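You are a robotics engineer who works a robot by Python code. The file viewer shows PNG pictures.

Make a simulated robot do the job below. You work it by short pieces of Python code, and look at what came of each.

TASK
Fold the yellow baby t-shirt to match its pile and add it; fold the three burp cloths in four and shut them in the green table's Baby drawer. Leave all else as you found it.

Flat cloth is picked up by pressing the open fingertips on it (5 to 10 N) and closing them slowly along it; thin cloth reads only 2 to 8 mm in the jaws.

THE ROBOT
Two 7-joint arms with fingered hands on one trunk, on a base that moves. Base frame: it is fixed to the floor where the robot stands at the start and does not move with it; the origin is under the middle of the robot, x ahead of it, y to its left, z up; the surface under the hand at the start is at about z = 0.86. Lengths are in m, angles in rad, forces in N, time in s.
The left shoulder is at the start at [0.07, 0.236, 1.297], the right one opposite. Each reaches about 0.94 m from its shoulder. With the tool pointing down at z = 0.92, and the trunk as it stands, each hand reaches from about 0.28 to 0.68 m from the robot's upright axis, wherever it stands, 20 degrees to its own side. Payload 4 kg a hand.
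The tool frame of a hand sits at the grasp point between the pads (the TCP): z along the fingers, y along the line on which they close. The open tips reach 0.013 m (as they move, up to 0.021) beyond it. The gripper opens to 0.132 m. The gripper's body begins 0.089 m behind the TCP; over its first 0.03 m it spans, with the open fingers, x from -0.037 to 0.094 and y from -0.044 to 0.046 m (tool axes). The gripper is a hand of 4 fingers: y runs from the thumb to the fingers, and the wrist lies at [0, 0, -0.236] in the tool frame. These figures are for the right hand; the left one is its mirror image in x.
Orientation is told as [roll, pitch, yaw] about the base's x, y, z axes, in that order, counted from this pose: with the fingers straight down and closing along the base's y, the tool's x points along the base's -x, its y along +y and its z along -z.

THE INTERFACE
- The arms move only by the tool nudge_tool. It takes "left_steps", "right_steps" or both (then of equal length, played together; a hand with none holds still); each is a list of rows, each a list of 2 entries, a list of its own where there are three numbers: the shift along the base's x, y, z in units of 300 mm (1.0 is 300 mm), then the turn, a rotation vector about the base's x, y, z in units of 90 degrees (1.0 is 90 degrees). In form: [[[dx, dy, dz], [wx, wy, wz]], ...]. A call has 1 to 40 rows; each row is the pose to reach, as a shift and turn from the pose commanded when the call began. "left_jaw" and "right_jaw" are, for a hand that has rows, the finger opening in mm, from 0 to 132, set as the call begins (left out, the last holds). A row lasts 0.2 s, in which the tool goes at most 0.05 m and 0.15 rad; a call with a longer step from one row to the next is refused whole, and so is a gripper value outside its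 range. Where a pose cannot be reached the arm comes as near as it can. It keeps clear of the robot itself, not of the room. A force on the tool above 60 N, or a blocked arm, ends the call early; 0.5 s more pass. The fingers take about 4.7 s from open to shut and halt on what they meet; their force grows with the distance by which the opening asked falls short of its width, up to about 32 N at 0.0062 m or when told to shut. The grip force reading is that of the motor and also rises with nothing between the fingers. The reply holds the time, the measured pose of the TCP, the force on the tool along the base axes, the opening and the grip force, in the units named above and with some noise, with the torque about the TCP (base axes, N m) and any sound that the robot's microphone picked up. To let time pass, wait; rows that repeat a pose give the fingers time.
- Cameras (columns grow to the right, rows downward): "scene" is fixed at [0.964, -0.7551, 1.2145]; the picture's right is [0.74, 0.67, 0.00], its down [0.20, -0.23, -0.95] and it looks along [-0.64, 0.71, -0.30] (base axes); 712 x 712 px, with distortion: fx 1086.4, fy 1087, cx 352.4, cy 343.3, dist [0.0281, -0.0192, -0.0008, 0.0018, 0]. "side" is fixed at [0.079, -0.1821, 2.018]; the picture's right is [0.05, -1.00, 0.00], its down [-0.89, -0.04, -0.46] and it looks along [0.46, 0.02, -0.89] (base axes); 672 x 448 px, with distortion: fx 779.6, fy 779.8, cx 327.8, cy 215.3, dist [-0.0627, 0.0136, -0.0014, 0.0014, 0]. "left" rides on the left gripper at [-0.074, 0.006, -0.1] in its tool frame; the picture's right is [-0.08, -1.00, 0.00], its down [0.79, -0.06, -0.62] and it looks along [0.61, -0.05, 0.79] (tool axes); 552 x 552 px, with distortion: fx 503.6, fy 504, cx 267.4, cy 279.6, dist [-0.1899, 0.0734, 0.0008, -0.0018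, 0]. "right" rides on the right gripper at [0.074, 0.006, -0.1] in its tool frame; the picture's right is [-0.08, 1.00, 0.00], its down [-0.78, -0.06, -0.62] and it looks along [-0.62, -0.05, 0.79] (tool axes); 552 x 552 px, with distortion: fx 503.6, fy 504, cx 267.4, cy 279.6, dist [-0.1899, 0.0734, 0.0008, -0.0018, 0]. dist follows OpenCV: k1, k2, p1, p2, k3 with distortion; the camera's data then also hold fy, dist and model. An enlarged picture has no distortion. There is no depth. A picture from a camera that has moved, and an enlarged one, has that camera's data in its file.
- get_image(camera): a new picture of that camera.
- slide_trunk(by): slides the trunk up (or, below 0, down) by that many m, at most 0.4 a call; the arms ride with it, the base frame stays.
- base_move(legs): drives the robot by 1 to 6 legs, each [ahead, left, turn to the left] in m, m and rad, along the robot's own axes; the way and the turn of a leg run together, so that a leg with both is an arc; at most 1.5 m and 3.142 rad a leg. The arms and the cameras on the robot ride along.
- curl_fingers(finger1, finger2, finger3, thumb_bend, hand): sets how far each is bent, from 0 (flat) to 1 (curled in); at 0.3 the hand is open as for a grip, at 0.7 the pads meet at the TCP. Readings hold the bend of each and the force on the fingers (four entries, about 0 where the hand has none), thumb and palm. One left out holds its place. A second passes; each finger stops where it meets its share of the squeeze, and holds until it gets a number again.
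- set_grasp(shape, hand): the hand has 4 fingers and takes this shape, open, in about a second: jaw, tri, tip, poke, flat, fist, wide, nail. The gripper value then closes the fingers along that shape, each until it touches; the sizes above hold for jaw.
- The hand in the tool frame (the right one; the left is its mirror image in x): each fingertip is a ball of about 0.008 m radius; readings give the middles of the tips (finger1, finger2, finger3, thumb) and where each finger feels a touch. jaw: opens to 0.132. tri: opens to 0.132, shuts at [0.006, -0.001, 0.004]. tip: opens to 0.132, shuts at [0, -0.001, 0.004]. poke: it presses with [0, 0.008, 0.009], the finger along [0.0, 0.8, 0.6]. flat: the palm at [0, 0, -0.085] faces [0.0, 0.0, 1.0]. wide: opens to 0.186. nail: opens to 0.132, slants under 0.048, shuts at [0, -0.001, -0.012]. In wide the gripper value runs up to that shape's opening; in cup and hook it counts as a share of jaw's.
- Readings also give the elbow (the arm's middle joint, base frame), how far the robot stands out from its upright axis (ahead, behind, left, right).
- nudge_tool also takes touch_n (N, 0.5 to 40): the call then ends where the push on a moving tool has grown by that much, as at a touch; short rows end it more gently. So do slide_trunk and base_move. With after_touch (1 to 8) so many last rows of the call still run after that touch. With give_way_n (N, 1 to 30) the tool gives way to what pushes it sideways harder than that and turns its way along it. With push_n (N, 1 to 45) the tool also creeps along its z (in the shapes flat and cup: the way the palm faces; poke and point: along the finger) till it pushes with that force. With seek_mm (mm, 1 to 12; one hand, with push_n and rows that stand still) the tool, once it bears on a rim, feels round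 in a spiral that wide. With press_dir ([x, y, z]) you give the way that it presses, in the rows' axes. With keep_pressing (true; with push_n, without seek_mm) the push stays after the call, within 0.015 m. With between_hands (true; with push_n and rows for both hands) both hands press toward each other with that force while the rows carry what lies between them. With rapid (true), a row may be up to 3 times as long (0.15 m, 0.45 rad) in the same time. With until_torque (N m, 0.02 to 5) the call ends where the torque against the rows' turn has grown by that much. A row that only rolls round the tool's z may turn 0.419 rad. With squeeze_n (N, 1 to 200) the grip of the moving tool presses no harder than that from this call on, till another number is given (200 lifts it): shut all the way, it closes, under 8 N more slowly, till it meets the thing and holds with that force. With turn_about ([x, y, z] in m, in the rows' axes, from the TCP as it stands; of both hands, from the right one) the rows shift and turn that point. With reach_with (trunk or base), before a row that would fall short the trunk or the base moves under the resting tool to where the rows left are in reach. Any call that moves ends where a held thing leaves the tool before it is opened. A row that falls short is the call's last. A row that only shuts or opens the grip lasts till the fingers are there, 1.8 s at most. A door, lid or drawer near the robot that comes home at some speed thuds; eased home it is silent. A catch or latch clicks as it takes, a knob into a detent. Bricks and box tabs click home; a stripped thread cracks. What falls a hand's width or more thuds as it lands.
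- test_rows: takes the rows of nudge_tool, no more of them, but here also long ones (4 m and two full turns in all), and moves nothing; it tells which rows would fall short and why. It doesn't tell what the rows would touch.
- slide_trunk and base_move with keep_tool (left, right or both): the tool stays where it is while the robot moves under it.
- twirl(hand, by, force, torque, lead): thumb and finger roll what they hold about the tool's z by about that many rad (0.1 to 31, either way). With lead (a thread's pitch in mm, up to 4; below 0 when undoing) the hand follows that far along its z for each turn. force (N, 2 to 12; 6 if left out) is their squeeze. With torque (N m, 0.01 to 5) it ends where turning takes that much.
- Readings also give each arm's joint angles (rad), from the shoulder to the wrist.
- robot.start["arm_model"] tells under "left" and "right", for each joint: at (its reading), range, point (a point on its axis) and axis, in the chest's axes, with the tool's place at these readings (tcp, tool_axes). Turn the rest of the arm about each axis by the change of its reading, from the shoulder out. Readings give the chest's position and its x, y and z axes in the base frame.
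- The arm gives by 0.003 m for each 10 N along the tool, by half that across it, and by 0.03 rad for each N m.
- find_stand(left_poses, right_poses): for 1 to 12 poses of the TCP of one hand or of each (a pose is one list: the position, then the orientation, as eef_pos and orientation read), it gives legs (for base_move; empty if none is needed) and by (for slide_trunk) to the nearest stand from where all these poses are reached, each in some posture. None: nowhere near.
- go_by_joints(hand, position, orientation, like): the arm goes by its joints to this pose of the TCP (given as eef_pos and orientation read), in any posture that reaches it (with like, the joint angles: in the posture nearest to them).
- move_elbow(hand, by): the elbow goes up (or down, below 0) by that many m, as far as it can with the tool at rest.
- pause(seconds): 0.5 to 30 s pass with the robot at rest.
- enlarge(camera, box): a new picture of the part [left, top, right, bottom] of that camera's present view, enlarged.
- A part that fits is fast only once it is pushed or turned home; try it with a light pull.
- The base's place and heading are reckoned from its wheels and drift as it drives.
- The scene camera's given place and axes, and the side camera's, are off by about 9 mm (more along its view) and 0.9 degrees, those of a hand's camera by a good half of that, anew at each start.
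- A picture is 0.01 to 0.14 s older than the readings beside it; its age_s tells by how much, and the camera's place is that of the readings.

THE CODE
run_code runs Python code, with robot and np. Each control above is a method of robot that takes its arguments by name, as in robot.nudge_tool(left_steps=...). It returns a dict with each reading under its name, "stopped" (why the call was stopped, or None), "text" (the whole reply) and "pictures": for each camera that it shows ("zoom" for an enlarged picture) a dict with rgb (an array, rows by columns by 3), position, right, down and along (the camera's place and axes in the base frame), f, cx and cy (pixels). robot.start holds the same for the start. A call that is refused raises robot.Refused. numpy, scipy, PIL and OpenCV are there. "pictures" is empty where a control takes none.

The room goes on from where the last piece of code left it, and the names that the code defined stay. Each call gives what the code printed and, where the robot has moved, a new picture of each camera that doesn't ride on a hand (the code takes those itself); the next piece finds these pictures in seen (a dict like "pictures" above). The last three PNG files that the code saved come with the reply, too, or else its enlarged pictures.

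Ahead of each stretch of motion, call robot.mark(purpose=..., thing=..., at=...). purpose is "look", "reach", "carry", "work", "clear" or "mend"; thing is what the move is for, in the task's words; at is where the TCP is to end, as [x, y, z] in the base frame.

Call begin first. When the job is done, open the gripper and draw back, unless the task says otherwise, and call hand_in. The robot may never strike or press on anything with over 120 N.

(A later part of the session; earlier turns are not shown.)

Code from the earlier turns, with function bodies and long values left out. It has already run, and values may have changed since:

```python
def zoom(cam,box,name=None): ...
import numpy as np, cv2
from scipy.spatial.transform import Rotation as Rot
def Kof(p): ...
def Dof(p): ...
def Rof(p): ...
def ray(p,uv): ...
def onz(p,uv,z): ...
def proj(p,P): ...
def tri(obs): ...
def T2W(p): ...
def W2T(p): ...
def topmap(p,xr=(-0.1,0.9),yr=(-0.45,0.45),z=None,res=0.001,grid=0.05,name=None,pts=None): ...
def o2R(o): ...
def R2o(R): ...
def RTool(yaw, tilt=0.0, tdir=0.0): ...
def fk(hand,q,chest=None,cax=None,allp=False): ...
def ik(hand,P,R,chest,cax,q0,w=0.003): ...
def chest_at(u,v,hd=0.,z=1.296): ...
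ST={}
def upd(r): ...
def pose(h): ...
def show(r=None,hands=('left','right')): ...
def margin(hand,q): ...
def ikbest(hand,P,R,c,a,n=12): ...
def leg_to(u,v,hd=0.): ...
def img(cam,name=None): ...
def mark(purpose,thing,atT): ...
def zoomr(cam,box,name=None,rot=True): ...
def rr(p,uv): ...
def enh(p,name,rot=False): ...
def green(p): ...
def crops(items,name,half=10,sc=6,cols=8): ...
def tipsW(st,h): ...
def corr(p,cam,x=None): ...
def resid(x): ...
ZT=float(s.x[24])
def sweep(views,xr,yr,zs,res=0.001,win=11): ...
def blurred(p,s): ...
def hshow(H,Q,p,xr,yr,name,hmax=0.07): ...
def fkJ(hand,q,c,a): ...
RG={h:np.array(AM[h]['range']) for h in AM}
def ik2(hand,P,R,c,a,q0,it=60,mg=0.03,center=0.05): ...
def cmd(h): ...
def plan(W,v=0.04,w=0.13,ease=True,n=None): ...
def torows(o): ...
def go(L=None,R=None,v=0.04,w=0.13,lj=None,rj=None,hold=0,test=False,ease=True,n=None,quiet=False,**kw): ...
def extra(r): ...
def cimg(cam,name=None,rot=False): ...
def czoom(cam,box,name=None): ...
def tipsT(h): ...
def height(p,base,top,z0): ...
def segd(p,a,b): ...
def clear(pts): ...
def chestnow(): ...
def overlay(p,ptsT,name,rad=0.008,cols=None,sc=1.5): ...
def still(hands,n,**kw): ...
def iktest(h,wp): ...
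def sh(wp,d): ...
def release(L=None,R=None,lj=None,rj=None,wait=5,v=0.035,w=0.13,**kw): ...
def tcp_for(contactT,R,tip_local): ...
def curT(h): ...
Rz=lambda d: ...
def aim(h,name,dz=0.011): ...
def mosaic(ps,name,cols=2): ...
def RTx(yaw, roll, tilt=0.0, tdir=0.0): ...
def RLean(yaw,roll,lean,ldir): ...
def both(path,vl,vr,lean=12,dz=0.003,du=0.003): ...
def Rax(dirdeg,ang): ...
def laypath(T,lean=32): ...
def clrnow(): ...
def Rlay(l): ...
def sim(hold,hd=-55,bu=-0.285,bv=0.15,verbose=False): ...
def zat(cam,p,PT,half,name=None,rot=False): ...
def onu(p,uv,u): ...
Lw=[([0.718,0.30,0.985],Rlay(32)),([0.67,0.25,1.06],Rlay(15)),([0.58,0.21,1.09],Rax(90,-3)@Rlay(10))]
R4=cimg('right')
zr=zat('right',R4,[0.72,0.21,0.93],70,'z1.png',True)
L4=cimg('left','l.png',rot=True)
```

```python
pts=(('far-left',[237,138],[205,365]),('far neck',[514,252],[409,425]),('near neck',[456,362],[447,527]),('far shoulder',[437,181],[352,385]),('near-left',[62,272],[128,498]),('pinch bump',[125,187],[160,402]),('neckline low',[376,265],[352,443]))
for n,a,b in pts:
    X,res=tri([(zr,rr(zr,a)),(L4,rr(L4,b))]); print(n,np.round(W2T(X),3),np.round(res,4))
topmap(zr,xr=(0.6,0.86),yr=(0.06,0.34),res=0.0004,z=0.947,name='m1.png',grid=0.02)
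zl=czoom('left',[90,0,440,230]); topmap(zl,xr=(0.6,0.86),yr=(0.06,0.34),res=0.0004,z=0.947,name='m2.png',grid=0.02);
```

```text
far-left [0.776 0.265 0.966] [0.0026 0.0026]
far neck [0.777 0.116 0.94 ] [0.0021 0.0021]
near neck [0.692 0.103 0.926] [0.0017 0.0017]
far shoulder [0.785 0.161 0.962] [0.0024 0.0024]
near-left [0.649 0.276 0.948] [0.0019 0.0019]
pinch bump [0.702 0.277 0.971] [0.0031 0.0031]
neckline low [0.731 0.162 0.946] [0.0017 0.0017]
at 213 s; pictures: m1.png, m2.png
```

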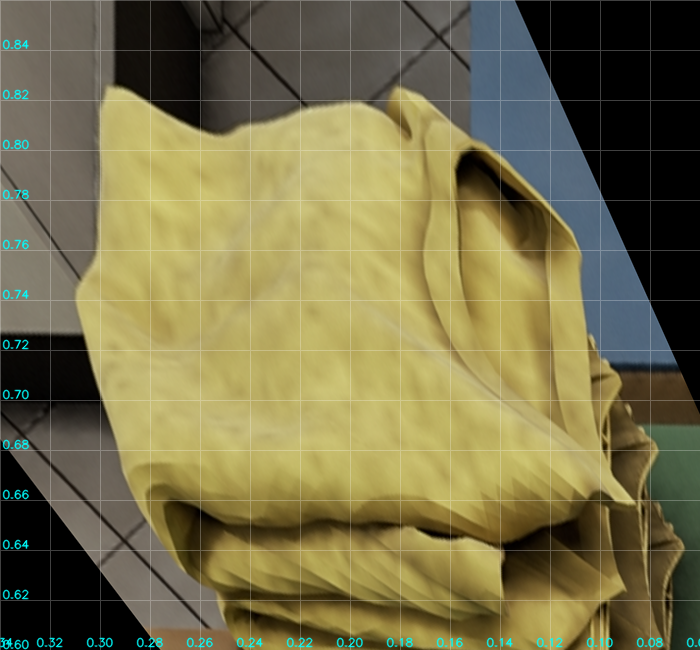

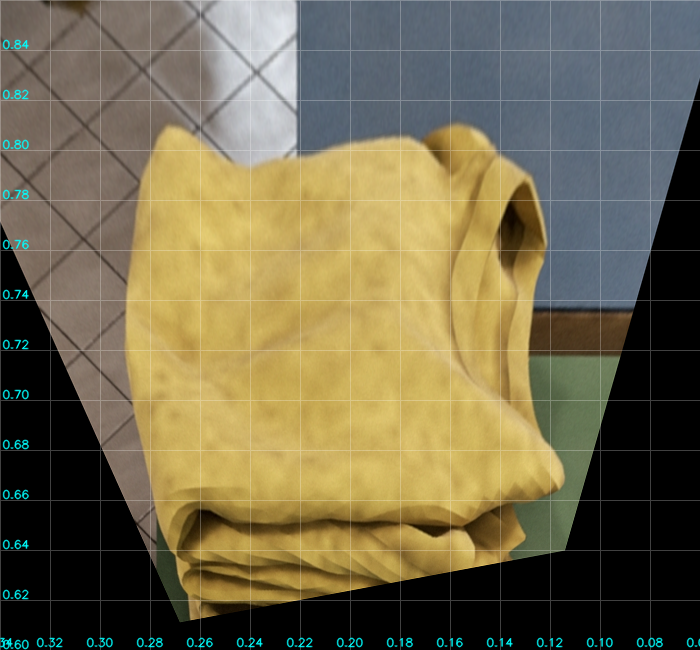

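```python
import inspect
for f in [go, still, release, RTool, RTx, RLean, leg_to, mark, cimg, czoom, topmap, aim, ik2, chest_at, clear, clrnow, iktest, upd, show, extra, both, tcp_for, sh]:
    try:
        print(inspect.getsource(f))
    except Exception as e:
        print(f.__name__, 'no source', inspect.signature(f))
p1=cimg('scene','a.png'); p2=cimg('side','b.png')
```

```text
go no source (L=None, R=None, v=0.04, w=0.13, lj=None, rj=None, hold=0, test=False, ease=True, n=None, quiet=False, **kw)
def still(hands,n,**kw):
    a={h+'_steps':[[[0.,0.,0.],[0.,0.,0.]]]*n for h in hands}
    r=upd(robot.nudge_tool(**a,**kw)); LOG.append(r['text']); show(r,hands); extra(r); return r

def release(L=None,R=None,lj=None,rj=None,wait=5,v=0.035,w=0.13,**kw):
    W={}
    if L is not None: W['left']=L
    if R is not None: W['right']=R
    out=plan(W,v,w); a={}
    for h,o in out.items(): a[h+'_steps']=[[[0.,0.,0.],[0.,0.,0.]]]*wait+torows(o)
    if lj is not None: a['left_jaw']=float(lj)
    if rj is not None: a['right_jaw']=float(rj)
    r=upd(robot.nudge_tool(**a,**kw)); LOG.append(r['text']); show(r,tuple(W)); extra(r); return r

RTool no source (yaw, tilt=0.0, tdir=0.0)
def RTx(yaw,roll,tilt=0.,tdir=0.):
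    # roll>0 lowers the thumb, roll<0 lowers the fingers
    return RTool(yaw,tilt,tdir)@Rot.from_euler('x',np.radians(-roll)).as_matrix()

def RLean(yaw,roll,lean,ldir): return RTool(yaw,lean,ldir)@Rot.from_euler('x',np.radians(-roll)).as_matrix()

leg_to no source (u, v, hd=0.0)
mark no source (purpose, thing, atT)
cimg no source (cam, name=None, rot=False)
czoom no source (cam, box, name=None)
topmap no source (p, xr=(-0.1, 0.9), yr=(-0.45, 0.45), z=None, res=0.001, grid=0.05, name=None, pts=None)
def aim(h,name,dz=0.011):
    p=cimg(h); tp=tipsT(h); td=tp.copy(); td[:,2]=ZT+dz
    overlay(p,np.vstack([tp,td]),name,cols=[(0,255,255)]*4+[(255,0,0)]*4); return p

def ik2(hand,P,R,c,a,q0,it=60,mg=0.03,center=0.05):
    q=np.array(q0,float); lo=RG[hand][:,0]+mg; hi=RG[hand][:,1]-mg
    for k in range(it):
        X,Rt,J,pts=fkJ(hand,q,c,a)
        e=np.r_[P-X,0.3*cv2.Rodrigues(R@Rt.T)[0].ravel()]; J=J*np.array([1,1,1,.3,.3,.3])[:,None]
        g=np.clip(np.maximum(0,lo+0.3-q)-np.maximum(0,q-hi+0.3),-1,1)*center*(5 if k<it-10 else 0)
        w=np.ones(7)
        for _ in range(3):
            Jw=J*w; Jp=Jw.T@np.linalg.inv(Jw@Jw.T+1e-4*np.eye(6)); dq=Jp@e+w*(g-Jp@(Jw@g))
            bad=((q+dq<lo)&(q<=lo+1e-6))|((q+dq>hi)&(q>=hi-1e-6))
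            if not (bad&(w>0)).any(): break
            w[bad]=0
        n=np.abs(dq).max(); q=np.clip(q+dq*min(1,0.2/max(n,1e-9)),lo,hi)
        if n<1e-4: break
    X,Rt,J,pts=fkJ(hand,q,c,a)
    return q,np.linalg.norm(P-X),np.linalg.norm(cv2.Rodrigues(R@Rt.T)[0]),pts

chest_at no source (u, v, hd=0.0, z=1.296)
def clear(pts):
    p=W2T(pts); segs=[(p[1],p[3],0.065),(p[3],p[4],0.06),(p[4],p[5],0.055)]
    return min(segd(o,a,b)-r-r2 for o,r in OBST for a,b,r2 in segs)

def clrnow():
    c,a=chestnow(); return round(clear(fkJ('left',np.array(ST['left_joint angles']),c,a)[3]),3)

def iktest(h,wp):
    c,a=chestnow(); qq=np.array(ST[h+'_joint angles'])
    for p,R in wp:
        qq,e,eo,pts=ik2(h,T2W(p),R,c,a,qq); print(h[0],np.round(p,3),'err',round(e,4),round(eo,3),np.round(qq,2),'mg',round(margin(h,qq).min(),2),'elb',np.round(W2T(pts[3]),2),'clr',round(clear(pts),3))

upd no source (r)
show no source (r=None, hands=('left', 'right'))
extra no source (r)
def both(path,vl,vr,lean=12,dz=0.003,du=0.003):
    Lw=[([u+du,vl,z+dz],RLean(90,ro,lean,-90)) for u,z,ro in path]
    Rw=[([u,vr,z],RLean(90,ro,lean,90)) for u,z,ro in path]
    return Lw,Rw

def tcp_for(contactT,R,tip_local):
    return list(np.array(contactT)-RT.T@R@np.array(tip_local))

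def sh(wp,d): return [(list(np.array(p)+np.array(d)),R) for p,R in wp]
at 213 s; pictures: a.png, b.png
```

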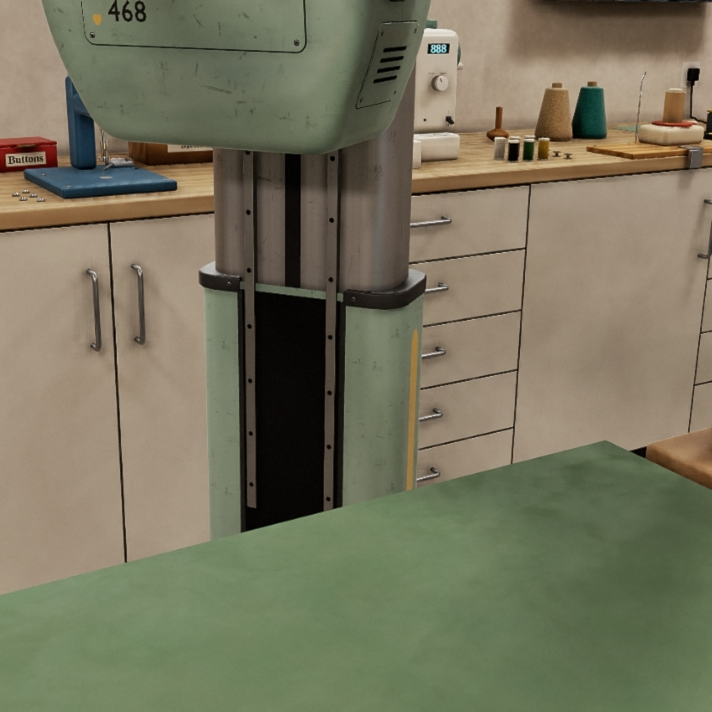

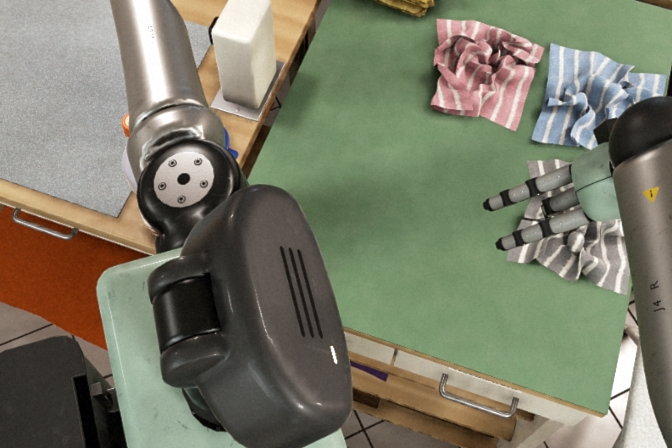

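```python
pl=cimg('left','a.png',rot=True); pr=cimg('right','b.png',rot=True)
print(curT('left'),curT('right'))
print([k for k in ST.keys()])
```

```text
[0.57965454 0.20981949 1.0902    ] [ 0.0983613  -0.16081774  1.2395    ]
['stopped', 'time_s', 'left_eef_pos', 'left_orientation', 'left_wrist_force', 'left_wrist_torque', 'left_opening', 'left_finger_force', 'left_shape', 'left_bend', 'left_finger forces', 'left_fingertips', 'left_joint angles', 'left_elbow', 'right_eef_pos', 'right_orientation', 'right_wrist_force', 'right_wrist_torque', 'right_opening', 'right_finger_force', 'right_shape', 'right_bend', 'right_finger forces', 'right_fingertips', 'right_joint angles', 'right_elbow', 'trunk travel left (down, up)', 'robot x, y, heading', 'stands out', 'chest position', 'chest axes', 'arm_model', "left joints allow a turn about the tool's z of", "right joints allow a turn about the tool's z of", 'left_mean force', 'right_mean force', 'right_touch', 'left_touch']
at 213 s; pictures: a.png, b.png
```

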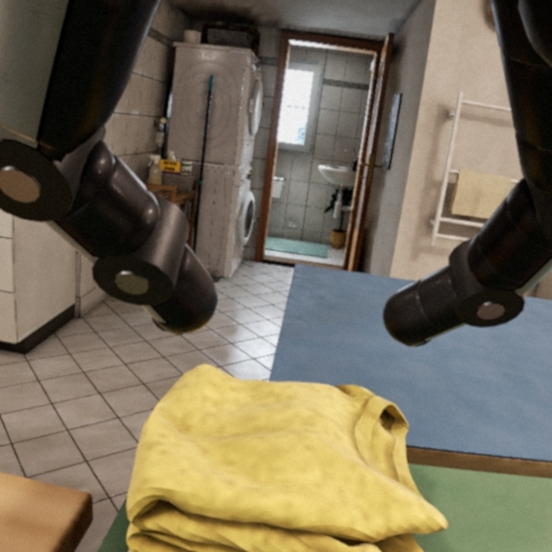

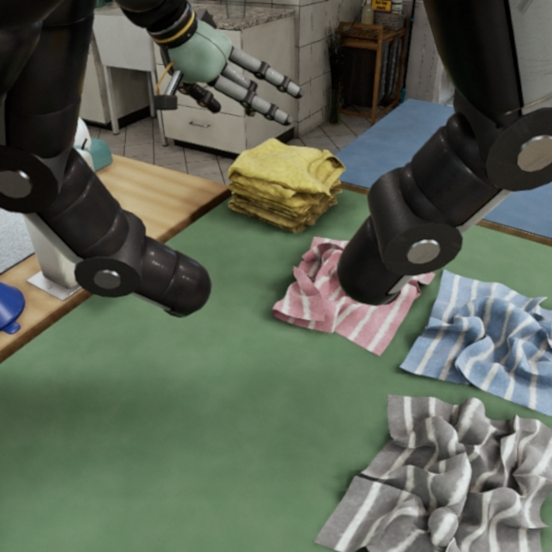

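```python
z=czoom('right',[205,120,365,250]); 
from PIL import Image
import inspect
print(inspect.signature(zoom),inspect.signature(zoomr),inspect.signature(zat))
z=zat('right',pr,[0.72,0.2,0.91],75,'a.png',True)
```

```text
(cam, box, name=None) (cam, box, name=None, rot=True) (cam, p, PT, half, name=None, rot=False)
at 213 s; pictures: a.png
```

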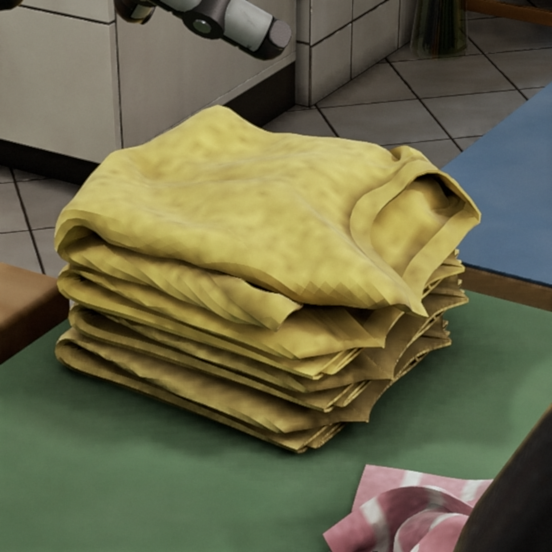

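```python
ps=czoom('side',[415,0,560,145],'a.png')
pz=zat('right',pr,[0.53,0.01,0.87],100,'b.png',True)
topmap(ps,xr=(0.38,0.72),yr=(-0.16,0.18),res=0.0005,z=ZT+0.004,name='m1.png')
print(ST['stands out'],ST['trunk travel left (down, up)'],ST['chest position'],ST['robot x, y, heading'])
```

```text
[0.58, 0.29, 0.77, 0.3] [-0.756, 0.184] [0.2263, -0.043, 1.2764] [0.2243, -0.0388, -1.223]
at 213 s; pictures: a.png, b.png, m1.png
```

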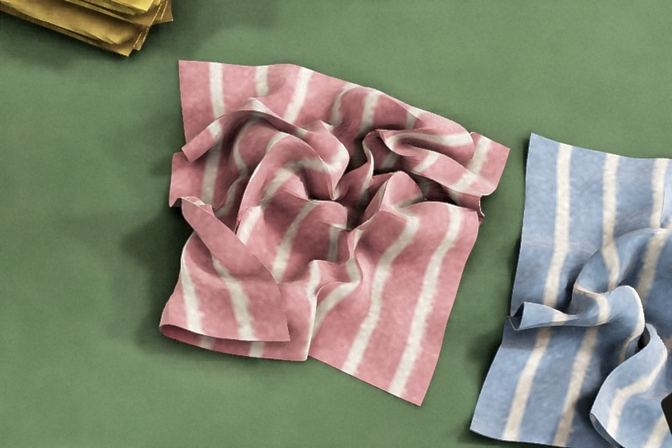

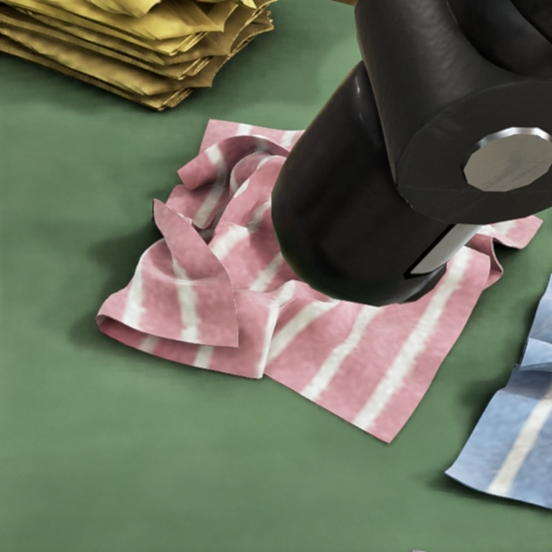

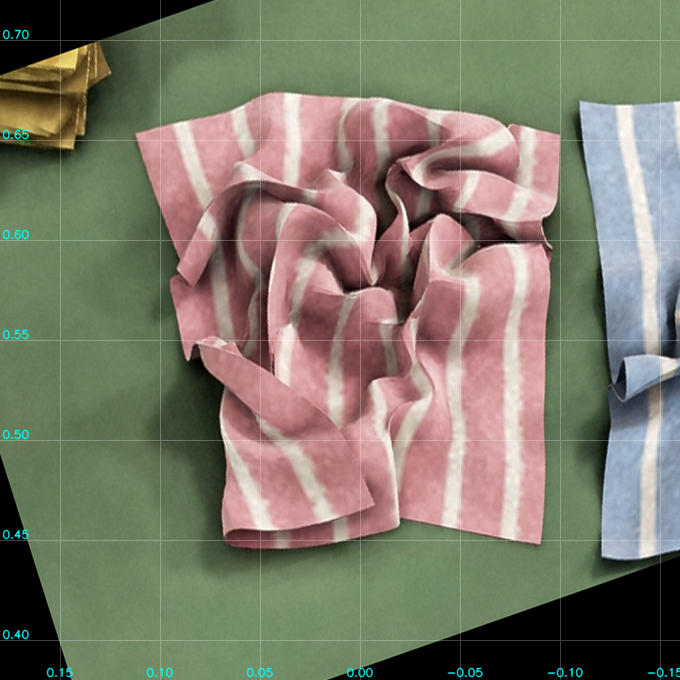

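```python
print('pink flap', tri([(ps,(289,341)),(pz,rr(pz,(238,346)))]), 'NR',tri([(ps,(420,406)),(pz,rr(pz,(390,443)))]),'pleat',tri([(ps,(306,360)),(pz,rr(pz,(262,378)))]),'peak',tri([(ps,(182,197)),(pz,rr(pz,(154,199)))]),'FL',tri([(ps,(179,60)),(pz,rr(pz,(210,120)))]))
pg=czoom('side',[490,145,660,315],'a.png')
topmap(pg,xr=(0.14,0.48),yr=(-0.40,-0.06),res=0.0005,z=ZT+0.004,name='m1.png')
```

```text
pink flap (array([ 0.89228778, -0.40807275,  0.88218427]), [np.float64(0.0016889919317599857), np.float64(0.001688991931759977)]) NR (array([ 0.86051265, -0.4847145 ,  0.86707574]), [np.float64(0.0013873012846482944), np.float64(0.0013873012846483312)]) pleat (array([ 0.89136451, -0.42076104,  0.86507576]), [np.float64(0.0016022999347186364), np.float64(0.0016022999347185779)]) peak (array([ 0.98285439, -0.34606077,  0.89586564]), [np.float64(0.0012834793477296896), np.float64(0.0012834793477298273)]) FL (array([ 1.11600691, -0.35100497,  0.86486415]), [np.float64(0.0013158055810862611), np.float64(0.001315805581086582)])
at 213 s; pictures: a.png, m1.png
```

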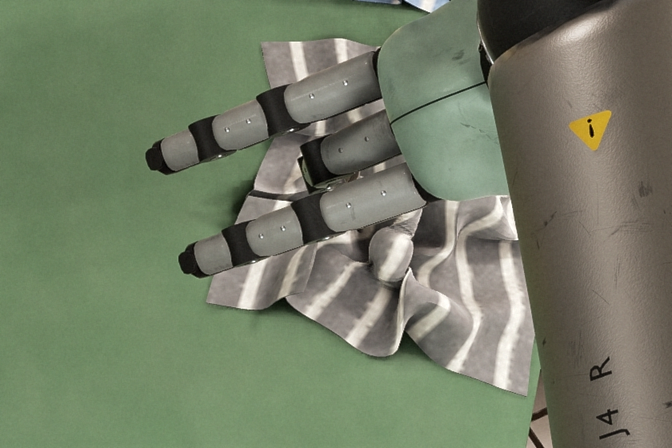

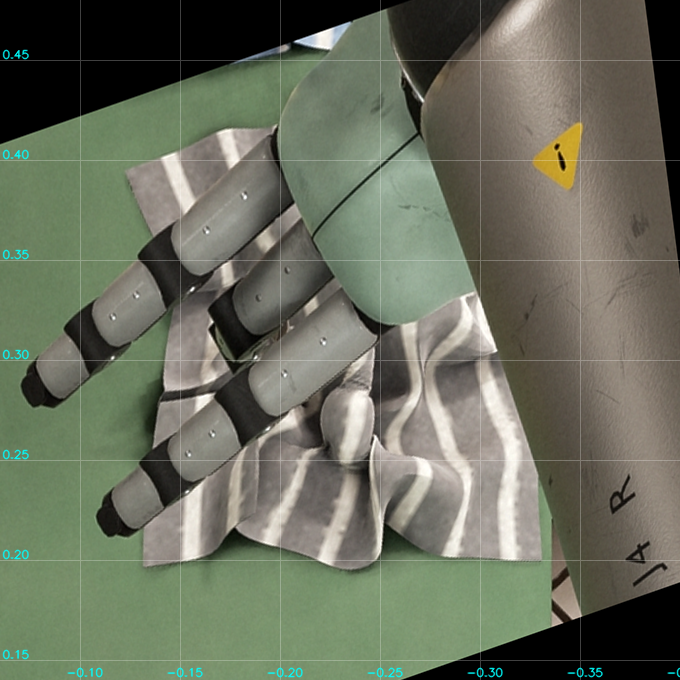

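```python
def ikseq(h,wp,base,q0,z=1.276,pr=True):
    c,a=chest_at(*base,z); qq=np.array(q0)
    for p,R in wp:
        qq,e,eo,pts=ik2(h,T2W(p),R,c,a,qq)
        if pr: print(h[0],np.round(p,3),'err',round(e,4),round(eo,3),np.round(qq,2),'mg',round(margin(h,qq).min(),2),'elb',np.round(W2T(pts[3]),2),'clr',round(clear(pts),3))
    return qq
print(W2T(chestnow()[0]),W2T(chest_at(-0.292,0.154,-53.4,1.276)[0]),W2T(chest_at(-0.292,0.154,np.radians(-53.4),1.276)[0]))
HL=([0.195,-0.125,1.0],RLean(90,-4,8,-90)); HR=([0.195,-0.305,1.0],RLean(90,-4,8,90))
iktest('left',[([0.45,0.12,1.08],RTool(150,25,-30)),([0.3,0.0,1.05],RTool(120,15,-60)),HL]); iktest('right',[([0.15,-0.24,1.12],RTool(60,12,60)),HR])
print(RG['left'],RG['right'])
print(ST['left_joint angles'],ST['right_joint angles'])
```

```text
[-0.28907396  0.15026955  1.2764    ] [-0.292  0.154  1.276] [-0.292  0.154  1.276]
l [0.45 0.12 1.08] err 0.0 0.0 [ 0.29  1.89 -0.28  1.95 -1.16 -0.    0.76] mg 0.31 elb [0.21 0.44 1.38] clr 0.146
l [0.3  0.   1.05] err 0.0 0.0 [-0.37  2.07  0.33  2.16 -1.03  0.16  0.75] mg 0.36 elb [0.24 0.34 1.43] clr 0.182
l [ 0.195 -0.125  1.   ] err 0.0 0.0 [-0.95  2.44  0.84  2.04 -1.03  0.14  0.61] mg 0.12 elb [0.25 0.17 1.42] clr 0.204
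r [ 0.15 -0.24  1.12] err 0.0 0.0 [ 2.16 -0.19 -2.21  1.08 -0.88  0.98 -0.49] mg 0.21 elb [-0.19 -0.22  1.45] clr 0.639
r [ 0.195 -0.305  1.   ] err 0.007 0.025 [ 1.86 -0.37 -2.54  0.68 -0.68  1.06 -1.02] mg 0.03 elb [-0.14 -0.21  1.34] clr 0.612
[[-1.15192  2.96706]
 [-0.40143  2.56563]
 [-2.56563  2.56563]
 [ 0.03491  2.51327]
 [-1.46608  1.46608]
 [-2.00713  2.00713]
 [-3.00197  3.00197]] [[-1.15192  2.96706]
 [-0.40143  2.56563]
 [-2.56563  2.56563]
 [ 0.03491  2.51327]
 [-1.46608  1.46608]
 [-2.00713  2.00713]
 [-3.00197  3.00197]]
[1.738, 1.651, -1.477, 1.614, -1.356, -0.449, 0.822] [2.36, 0.058, -1.82, 1.492, -1.056, 0.785, 0.12]
at 213 s; pictures: none, as the robot has not moved
```

```python
print(np.round(chestnow()[1],2)); print(np.round(chest_at(-0.292,0.154,-53.4,1.276)[1],2)); print(leg_to(-0.305,-0.04,0.0))
qL=np.array(ST['left_joint angles']); qR=np.array(ST['right_joint angles'])
PL=([0.26,-0.04,1.04],RLean(100,-4,10,-70)); PR=([0.14,-0.27,1.08],RLean(75,-4,10,70))
b0=(-0.292,0.154,-53.4)
qL=ikseq('left',[([0.45,0.12,1.08],RTool(150,25,-30)),PL],b0,qL); qR=ikseq('right',[PR],b0,qR)
for s in (0.25,0.5,0.75,1.0):
    b=(-0.292-0.013*s,0.154-0.194*s,-53.4*(1-s))
    qL=ikseq('left',[PL],b,qL); qR=ikseq('right',[PR],b,qR)
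b1=(-0.305,-0.04,0)
print('--- pinch, hang, lay, fold')
def LR(u,z,vl,vr,ro=0,lean=8): return ([u,vl,z],RLean(90,ro,lean,-90)),([u,vr,z],RLean(90,ro,lean,90))
seq=[LR(0.2,0.877,-0.146,-0.316,-4),LR(0.13,1.05,-0.08,-0.31),LR(0.06,1.18,-0.035,-0.305),LR(0.2,1.03,-0.035,-0.305),LR(0.37,0.885,-0.035,-0.305),LR(0.23,0.98,-0.035,-0.305),LR(0.09,0.885,-0.035,-0.305)]
qL1=ikseq('left',[s[0] for s in seq],b1,qL); qR1=ikseq('right',[s[1] for s in seq],b1,qR)
for nm,yaw in (('left near',180),('left far',0)):
    print('--- second fold',nm)
    ul,ur=(0.10,0.21) if yaw==180 else (0.21,0.10)
    Lw=[([0.1,-0.03,0.95],RLean((90+yaw)/2,0,12,(90+yaw)/2+180))]+[([ul,v,z],RLean(yaw,0,12,yaw+180)) for v,z in ((-0.03,0.877),(-0.17,0.97),(-0.31,0.885))]
    Rw=[([0.2,-0.2,0.95],RLean((90+yaw)/2,0,12,(90+yaw)/2))]+[([ur,v,z],RLean(yaw,0,12,yaw)) for v,z in ((-0.03,0.877),(-0.17,0.97),(-0.31,0.885))]
    ikseq('left',Lw,b1,qL1); ikseq('right',Rw,b1,qR1)
```

```text
[[ 0.34  0.94  0.  ]
 [-0.94  0.34 -0.  ]
 [-0.   -0.    1.  ]]
[[ 0.34  0.94  0.  ]
 [-0.94  0.34 -0.  ]
 [-0.    0.    1.  ]]
[0.07836295679337672, -0.1854660498739414, 0.9315300149169471]
l [0.45 0.12 1.08] err 0.0 0.0 [ 0.25  1.89 -0.25  1.94 -1.15 -0.    0.76] mg 0.32 elb [0.21 0.44 1.38] clr 0.147
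l [ 0.26 -0.04  1.04] err 0.0 0.0 [-0.62  2.25  0.55  2.14 -1.03  0.17  0.6 ] mg 0.32 elb [0.24 0.27 1.45] clr 0.196
r [ 0.14 -0.27  1.08] err 0.0 0.0 [ 2.09 -0.14 -2.24  1.12 -0.85  0.86 -0.78] mg 0.26 elb [-0.2  -0.24  1.43] clr 0.639
l [ 0.26 -0.04  1.04] err 0.0 0.0 [-0.88  2.36  0.88  2.04 -1.1   0.17  0.49] mg 0.21 elb [0.22 0.28 1.43] clr 0.199
r [ 0.14 -0.27  1.08] err 0.0 0.0 [ 2.14  0.19 -2.15  1.5  -0.93  0.64 -0.6 ] mg 0.42 elb [-0.19 -0.34  1.45] clr 0.66
l [ 0.26 -0.04  1.04] err 0.0 0.0 [-1.    2.54  1.01  1.93 -1.08  0.21  0.37] mg 0.03 elb [0.18 0.28 1.43] clr 0.212
r [ 0.14 -0.27  1.08] err 0.0 0.0 [ 2.2   0.47 -2.14  1.8  -0.98  0.49 -0.41] mg 0.43 elb [-0.17 -0.42  1.45] clr 0.678
l [ 0.26 -0.04  1.04] err 0.0285 0.088 [-1.12  2.54  1.19  1.91 -1.09  0.17  0.17] mg 0.03 elb [0.13 0.33 1.4 ] clr 0.199
r [ 0.14 -0.27  1.08] err 0.0 0.0 [ 2.29  0.72 -2.17  2.04 -1.05  0.39 -0.23] mg 0.4 elb [-0.12 -0.49  1.45] clr 0.681
l [ 0.26 -0.04  1.04] err 0.0692 0.198 [-1.12  2.54  1.19  1.95 -0.95  0.17  0.01] mg 0.03 elb [0.04 0.37 1.4 ] clr 0.207
r [ 0.14 -0.27  1.08] err 0.0 0.0 [ 2.41  0.94 -2.22  2.24 -1.14  0.33 -0.04] mg 0.27 elb [-0.07 -0.54  1.43] clr 0.681
--- pinch, hang, lay, fold
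l [ 0.2   -0.146  0.877] err 0.186 0.318 [-1.12  2.54  0.95  2.22 -0.64 -0.11 -0.06] mg 0.03 elb [0.04 0.37 1.39] clr 0.19
l [ 0.13 -0.08  1.05] err 0.0709 0.21 [-1.12  2.54  1.31  2.19 -1.    0.26  0.1 ] mg 0.03 elb [0.04 0.37 1.4 ] clr 0.21
l [ 0.06  -0.035  1.18 ] err 0.0399 0.12 [-1.04  2.54  1.71  2.23 -1.35  0.57  0.26] mg 0.03 elb [0.02 0.37 1.44] clr 0.242
l [ 0.2   -0.035  1.03 ] err 0.0614 0.182 [-1.12  2.54  1.2   2.02 -0.99  0.27 -0.09] mg 0.03 elb [0.04 0.37 1.4 ] clr 0.207
l [ 0.37  -0.035  0.885] err 0.1725 0.318 [-1.12  2.54  0.88  1.88 -0.67  0.09 -0.29] mg 0.03 elb [0.04 0.38 1.39] clr 0.181
l [ 0.23  -0.035  0.98 ] err 0.08 0.212 [-1.12  2.54  1.05  1.99 -0.84  0.22 -0.15] mg 0.03 elb [0.04 0.37 1.39] clr 0.201
l [ 0.09  -0.035  0.885] err 0.0912 0.193 [-1.12  2.54  0.84  2.29 -0.66 -0.02 -0.03] mg 0.03 elb [0.04 0.38 1.39] clr 0.178
r [ 0.2   -0.316  0.877] err 0.0 0.0 [ 1.82  0.9  -2.24  1.85 -0.93  0.06 -0.65] mg 0.33 elb [-0.01 -0.53  1.32] clr 0.682
r [ 0.13 -0.31  1.05] err 0.0 0.0 [ 2.35  0.99 -2.28  2.15 -1.2   0.39 -0.47] mg 0.26 elb [-0.08 -0.55  1.41] clr 0.703
r [ 0.06  -0.305  1.18 ] err 0.0 0.0 [ 2.79  1.02 -2.26  2.29 -1.37  0.75 -0.39] mg 0.1 elb [-0.15 -0.56  1.46] clr 0.703
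r [ 0.2   -0.305  1.03 ] err 0.0 0.0 [ 2.19  0.85 -2.25  1.89 -1.15  0.4  -0.57] mg 0.32 elb [-0.03 -0.52  1.41] clr 0.7
r [ 0.37  -0.305  0.885] err 0.0 0.0 [ 1.67  0.4  -2.24  0.91 -1.01  0.56 -0.93] mg 0.33 elb [ 0.09 -0.39  1.29] clr 0.635
r [ 0.23  -0.305  0.98 ] err 0.0 0.0 [ 1.99  0.81 -2.16  1.75 -1.14  0.32 -0.65] mg 0.33 elb [ 0.   -0.51  1.37] clr 0.681
r [ 0.09  -0.305  0.885] err 0.0 0.0 [ 1.86  1.06 -2.24  2.18 -1.03 -0.04 -0.52] mg 0.33 elb [-0.05 -0.56  1.31] clr 0.671
--- second fold left near
l [ 0.1  -0.03  0.95] err 0.0605 0.155 [-1.12  2.54  1.02  2.34 -0.83 -0.08  0.85] mg 0.03 elb [0.04 0.37 1.39] clr 0.199
l [ 0.1   -0.03   0.877] err 0.1065 0.257 [-1.12  2.54  0.84  2.35 -0.74 -0.23  1.54] mg 0.03 elb [0.04 0.38 1.39] clr 0.181
l [ 0.1  -0.17  0.97] err 0.1561 0.435 [-1.12  2.54  1.15  2.27 -0.8   0.03  1.59] mg 0.03 elb [0.04 0.37 1.4 ] clr 0.206
l [ 0.1   -0.31   0.885] err 0.2864 0.592 [-1.12  2.54  0.97  2.29 -0.5  -0.09  1.47] mg 0.03 elb [0.04 0.37 1.39] clr 0.193
r [ 0.2  -0.2   0.95] err 0.0 0.0 [ 1.91  0.57 -2.15  1.73 -1.06  0.42 -1.2 ] mg 0.4 elb [ 0.06 -0.44  1.36] clr 0.573
r [ 0.21  -0.03   0.877] err 0.0 0.0 [ 1.75 -0.05 -2.24  1.27 -1.01  0.57 -1.78] mg 0.33 elb [ 0.1  -0.23  1.32] clr 0.357
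r [ 0.21 -0.17  0.97] err 0.0 0.0 [ 1.98  0.31 -2.24  1.59 -1.11  0.58 -1.93] mg 0.33 elb [ 0.08 -0.36  1.4 ] clr 0.513
r [ 0.21  -0.31   0.885] err 0.0 0.0 [ 1.8   0.59 -2.25  1.53 -1.16  0.38 -2.25] mg 0.31 elb [ 0.06 -0.45  1.33] clr 0.623
--- second fold left far
l [ 0.1  -0.03  0.95] err 0.0656 0.168 [-1.12  2.54  1.01  2.2  -0.81  0.24 -0.76] mg 0.03 elb [0.04 0.37 1.39] clr 0.197
l [ 0.21  -0.03   0.877] err 0.1352 0.33 [-1.12  2.54  0.85  2.02 -0.74  0.26 -1.74] mg 0.03 elb [0.04 0.38 1.39] clr 0.177
l [ 0.21 -0.17  0.97] err 0.1813 0.482 [-1.12  2.54  1.07  1.98 -0.74  0.41 -1.65] mg 0.03 elb [0.04 0.37 1.39] clr 0.202
l [ 0.21  -0.31   0.885] err 0.3071 0.634 [-1.12  2.54  0.93  2.05 -0.46  0.28 -1.64] mg 0.03 elb [0.04 0.37 1.39] clr 0.187
r [ 0.2  -0.2   0.95] err 0.0 0.0 [ 1.86  0.73 -2.02  2.01 -1.06 -0.    0.46] mg 0.4 elb [ 0.03 -0.49  1.34] clr 0.583
r [ 0.1   -0.03   0.877] err 0.0 0.0 [ 1.74  0.05 -2.05  2.01 -1.14 -0.23  1.91] mg 0.33 elb [ 0.11 -0.26  1.32] clr 0.366
r [ 0.1  -0.17  0.97] err 0.0 0.0 [ 2.02  0.52 -2.08  2.37 -1.14 -0.12  1.77] mg 0.15 elb [ 0.05 -0.42  1.4 ] clr 0.522
r [ 0.1   -0.31   0.885] err 0.0 0.0 [ 1.83  1.02 -2.23  2.31 -1.07 -0.38  1.19] mg 0.2 elb [-0.04 -0.56  1.31] clr 0.644
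at 213 s; pictures: none, as the robot has not moved
```

```python
q0=np.array(ST['left_joint angles'])
qL=ikseq('left',[PL],b0,[2.2,1.0,-2.2,2.1,-1.1,0.3,0.7]); qT=qL.copy()
c,a=chestnow()
for s in np.linspace(0,1,9):
    X,Rt,J,pts=fkJ('left',q0+(qT-q0)*s,c,a); print(np.round(W2T(X),3),'elb',np.round(W2T(pts[3]),2),'clr',round(clear(pts),3))
for s in (0.25,0.5,0.75,1.0):
    b=(-0.292-0.013*s,0.154-0.194*s,-53.4*(1-s)); qL=ikseq('left',[PL],b,qL)
print('--- pinch, hang, lay, fold')
qL1=ikseq('left',[s[0] for s in seq],b1,qL)
for nm,yaw in (('left near',180),('left far',0)):
    print('--- second fold',nm)
    ul,ur=(0.10,0.21) if yaw==180 else (0.21,0.10)
    Lw=[([0.1,-0.03,0.95],RLean((90+yaw)/2,0,12,(90+yaw)/2+180))]+[([ul,v,z],RLean(yaw,0,12,yaw+180)) for v,z in ((-0.03,0.877),(-0.17,0.97),(-0.31,0.885))]
    ikseq('left',Lw,b1,qL1)
```

```text
l [ 0.26 -0.04  1.04] err 0.0 0.0 [ 2.33  1.02 -2.3   2.12 -1.24  0.12  0.56] mg 0.23 elb [0.26 0.28 1.4 ] clr 0.184
[0.579 0.213 1.091] elb [0.22 0.44 1.28] clr 0.089
[0.55  0.136 1.082] elb [0.24 0.42 1.28] clr 0.098
[0.513 0.071 1.076] elb [0.25 0.4  1.29] clr 0.11
[0.47  0.018 1.071] elb [0.26 0.38 1.3 ] clr 0.124
[ 0.423 -0.022  1.066] elb [0.27 0.35 1.32] clr 0.138
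[ 0.377 -0.047  1.06 ] elb [0.27 0.33 1.33] clr 0.151
[ 0.333 -0.058  1.053] elb [0.27 0.31 1.35] clr 0.164
[ 0.295 -0.057  1.045] elb [0.27 0.3  1.37] clr 0.175
[ 0.262 -0.043  1.038] elb [0.26 0.28 1.4 ] clr 0.185
l [ 0.26 -0.04  1.04] err 0.0 0.0 [ 2.24  0.8  -2.23  2.04 -1.12  0.17  0.48] mg 0.34 elb [0.22 0.28 1.42] clr 0.197
l [ 0.26 -0.04  1.04] err 0.0 0.0 [ 2.17  0.59 -2.17  1.93 -1.05  0.22  0.38] mg 0.4 elb [0.18 0.28 1.43] clr 0.215
l [ 0.26 -0.04  1.04] err 0.0 0.0 [ 2.12  0.4  -2.12  1.8  -1.    0.28  0.24] mg 0.45 elb [0.13 0.26 1.43] clr 0.24
l [ 0.26 -0.04  1.04] err 0.0 0.0 [ 2.08  0.2  -2.09  1.64 -0.95  0.36  0.09] mg 0.48 elb [0.07 0.24 1.43] clr 0.27
--- pinch, hang, lay, fold
l [ 0.2   -0.146  0.877] err 0.0 0.0 [ 1.75 -0.1  -2.13  1.46 -0.88  0.16  0.04] mg 0.3 elb [0.1  0.14 1.32] clr 0.261
l [ 0.13 -0.08  1.05] err 0.0 0.0 [ 2.08  0.2  -1.89  1.91 -1.05  0.38  0.19] mg 0.42 elb [0.07 0.24 1.44] clr 0.275
l [ 0.06  -0.035  1.18 ] err 0.0 0.0 [ 2.35  0.39 -1.71  2.12 -1.14  0.66  0.31] mg 0.33 elb [0.   0.3  1.51] clr 0.307
l [ 0.2   -0.035  1.03 ] err 0.0 0.0 [ 2.05  0.25 -2.02  1.75 -1.02  0.41 -0.04] mg 0.45 elb [0.07 0.26 1.42] clr 0.258
l [ 0.37  -0.035  0.885] err 0.0 0.0 [ 1.6  -0.15 -2.26  0.63 -1.01  0.65 -0.61] mg 0.25 elb [0.1  0.12 1.27] clr 0.249
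l [ 0.23  -0.035  0.98 ] err 0.0 0.0 [ 1.84  0.25 -1.93  1.59 -1.14  0.29 -0.2 ] mg 0.33 elb [0.1  0.25 1.36] clr 0.213
l [ 0.09  -0.035  0.885] err 0.0 0.0 [ 1.67  0.3  -1.97  2.01 -1.06 -0.08  0.11] mg 0.41 elb [0.1  0.27 1.3 ] clr 0.157
--- second fold left near
l [ 0.1  -0.03  0.95] err 0.0 0.0 [ 1.81  0.33 -1.89  2.17 -1.14 -0.13  1.03] mg 0.33 elb [0.09 0.28 1.35] clr 0.189
l [ 0.1   -0.03   0.877] err 0.0 0.0 [ 1.74  0.1  -2.06  2.05 -1.14 -0.25  1.9 ] mg 0.33 elb [0.11 0.2  1.32] clr 0.217
l [ 0.1  -0.17  0.97] err 0.0 0.0 [ 1.95 -0.24 -1.9   1.76 -1.18  0.1   1.99] mg 0.16 elb [0.07 0.09 1.39] clr 0.316
l [ 0.1   -0.31   0.885] err 0.0325 0.124 [ 1.32 -0.37 -1.6   1.26 -1.44 -0.44  1.58] mg 0.03 elb [0.06 0.04 1.2 ] clr 0.29
--- second fold left far
l [ 0.1  -0.03  0.95] err 0.0 0.0 [ 1.84  0.32 -1.96  1.96 -1.04  0.27 -0.72] mg 0.43 elb [0.09 0.28 1.36] clr 0.196
l [ 0.21  -0.03   0.877] err 0.0 0.0 [ 1.76 -0.01 -2.24  1.31 -1.01  0.55 -1.8 ] mg 0.33 elb [0.11 0.17 1.32] clr 0.241
l [ 0.21 -0.17  0.97] err 0.0017 0.006 [ 1.85 -0.37 -2.18  0.93 -1.18  0.82 -1.81] mg 0.03 elb [0.07 0.05 1.35] clr 0.319
l [ 0.21  -0.31   0.885] err 0.1024 0.095 [ 1.49 -0.37 -1.82  0.82 -1.35  0.34 -1.93] mg 0.03 elb [0.07 0.04 1.25] clr 0.297
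at 213 s; pictures: none, as the robot has not moved
```

```python
s0=robot.start['pictures']
Image.fromarray(s0['side']['rgb']).resize((1008,672),Image.LANCZOS).save('a.png')
pp=czoom('side',[330,290,672,448],'b.png')
print(W2T(np.array(s0['side']['position'])), robot.start['stands out'])
```

```text
[-0.39018936 -0.02529176  2.018     ] [0.5, 0.29, 0.42, 0.61]
at 213 s; pictures: a.png, b.png
```

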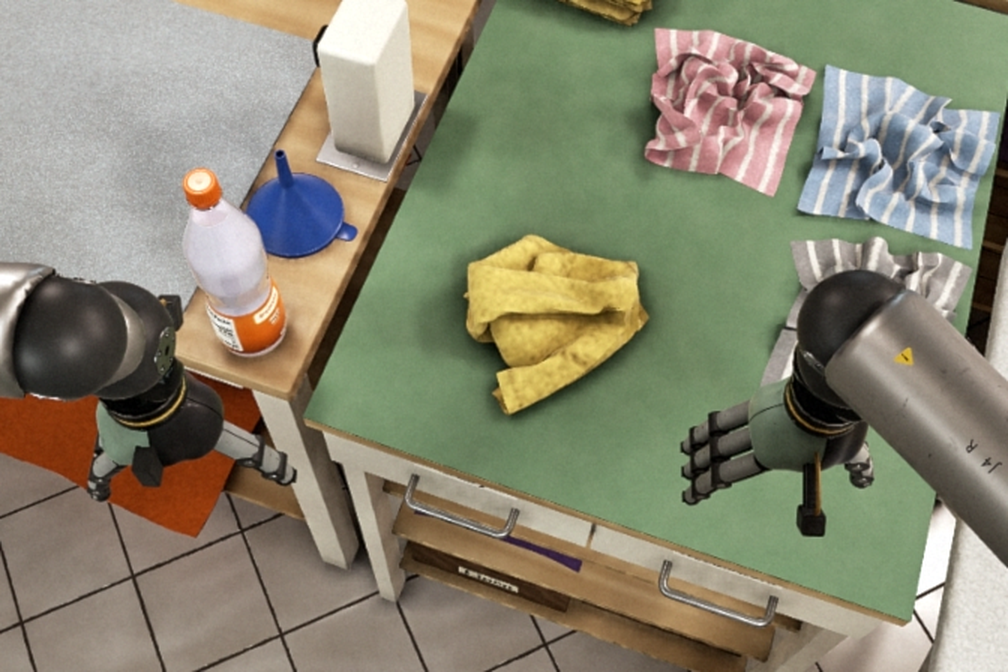

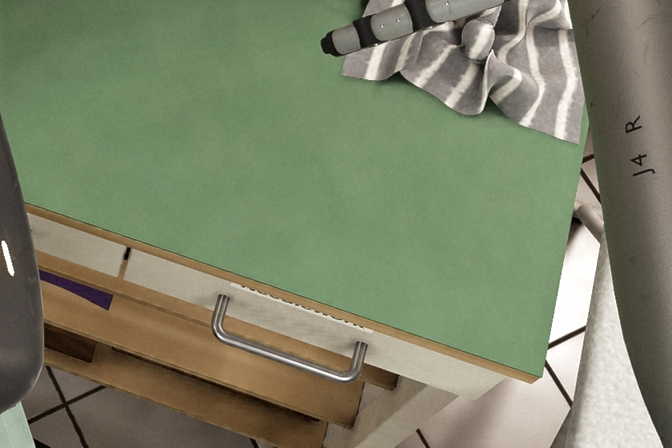

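```python
def rpy_of(R):
    R0=np.diag([-1.,1.,-1.])
    return Rot.from_matrix(R@R0.T).as_euler('xyz')
print(rpy_of(pose('left')[1]),ST['left_orientation'])
b1=(-0.305,-0.04,-16)
mark('reach','grey burp cloth',PL[0])
r=upd(robot.go_by_joints(hand='left',position=[float(x) for x in T2W(PL[0])],orientation=[float(x) for x in rpy_of(PL[1])],like=[float(x) for x in qT])); show(r); extra(r); print(ST['left_joint angles'],clrnow())
```

```text
[0.092 0.632 2.92 ] [0.092, 0.632, 2.92]
L T [ 0.2598 -0.0395  1.0401] o [-5.8 10.  99.9] open 0.1261 gf 0.2 F [ 0.5 -0.2  0.1] ff [0.0, 0.0, 0.1, 0.1, 0.1, 0.1] q [ 2.34  1.05 -2.29  2.15 -1.26  0.1   0.56] elb [0.26 0.29 1.4 ]
R T [ 0.0986 -0.1603  1.2393] o [ -1.  -15.9  35.3] open 0.034 gf 0.0 F [-0.   0.1 -0.1] ff [0.0, 0.0, 0.0, 0.0, 0.1, 0.1] q [ 2.37  0.05 -1.84  1.5  -1.03  0.79  0.14] elb [-0.28 -0.24  1.52]
t 214.6 base [-0.292  0.154] -53.4 chest z 1.277

[2.342, 1.051, -2.29, 2.155, -1.257, 0.103, 0.564] 0.183
at 215 s; pictures: scene, side
```

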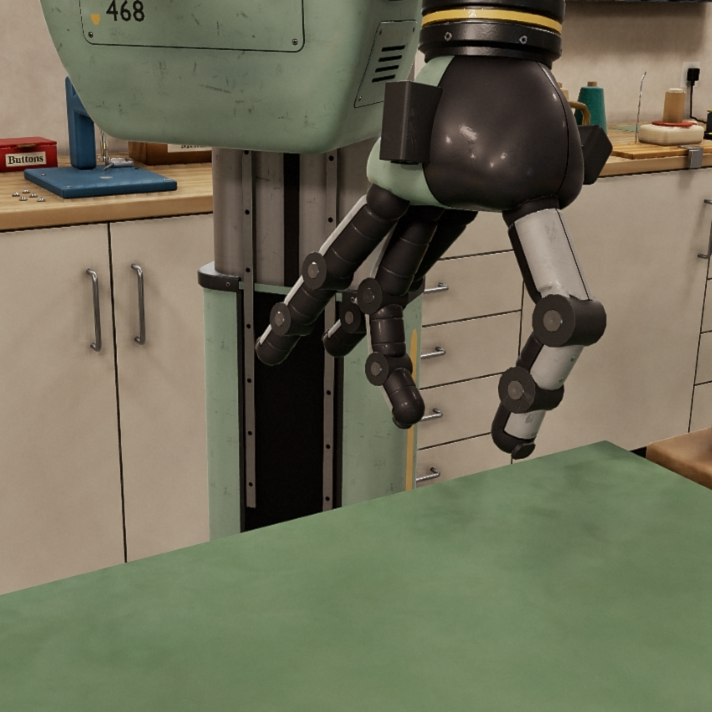

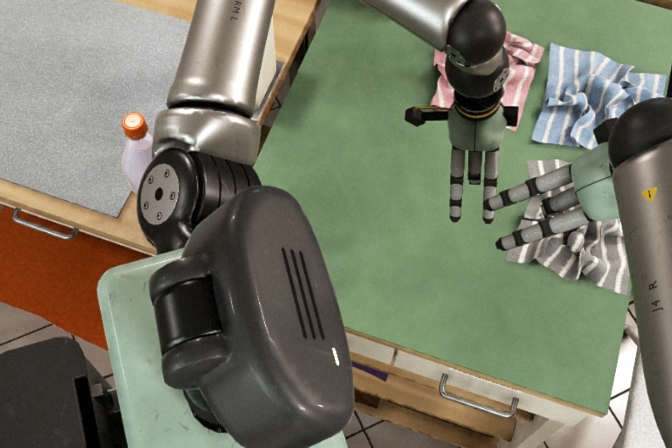

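```python
lg=leg_to(-0.308,-0.04,-16); print(lg)
r=upd(robot.base_move(legs=[[float(x) for x in lg]],keep_tool='both')); show(r); extra(r); print(r['stopped'])
pl=cimg('left','a.png'); pr=cimg('right','b.png')
```

```text
[0.09907187857203043, -0.17136783702360303, 0.6522773345978543]
L T [ 0.2603 -0.0331  1.0401] o [ -5.7   9.8 100.5] open 0.1261 gf 0.1 F [0.  0.6 0. ] ff [0.1, 0.0, 0.1, 0.0, 0.1, 0.1] q [ 2.17  0.61 -2.16  1.94 -1.03  0.24  0.18] elb [0.12 0.27 1.43]
R T [ 0.1005 -0.156   1.2393] o [ -0.8 -16.   35.8] open 0.034 gf 0.0 F [-0.1  0.1  0.3] ff [0.1, 0.0, 0.1, 0.0, 0.0, 0.0] q [ 2.42  0.43 -1.66  2.04 -1.21  0.6   0.88] elb [-0.12 -0.46  1.52]
t 220.6 base [-0.309 -0.044] -15.5 chest z 1.2755

None
at 221 s; pictures: scene, side, a.png, b.png
```

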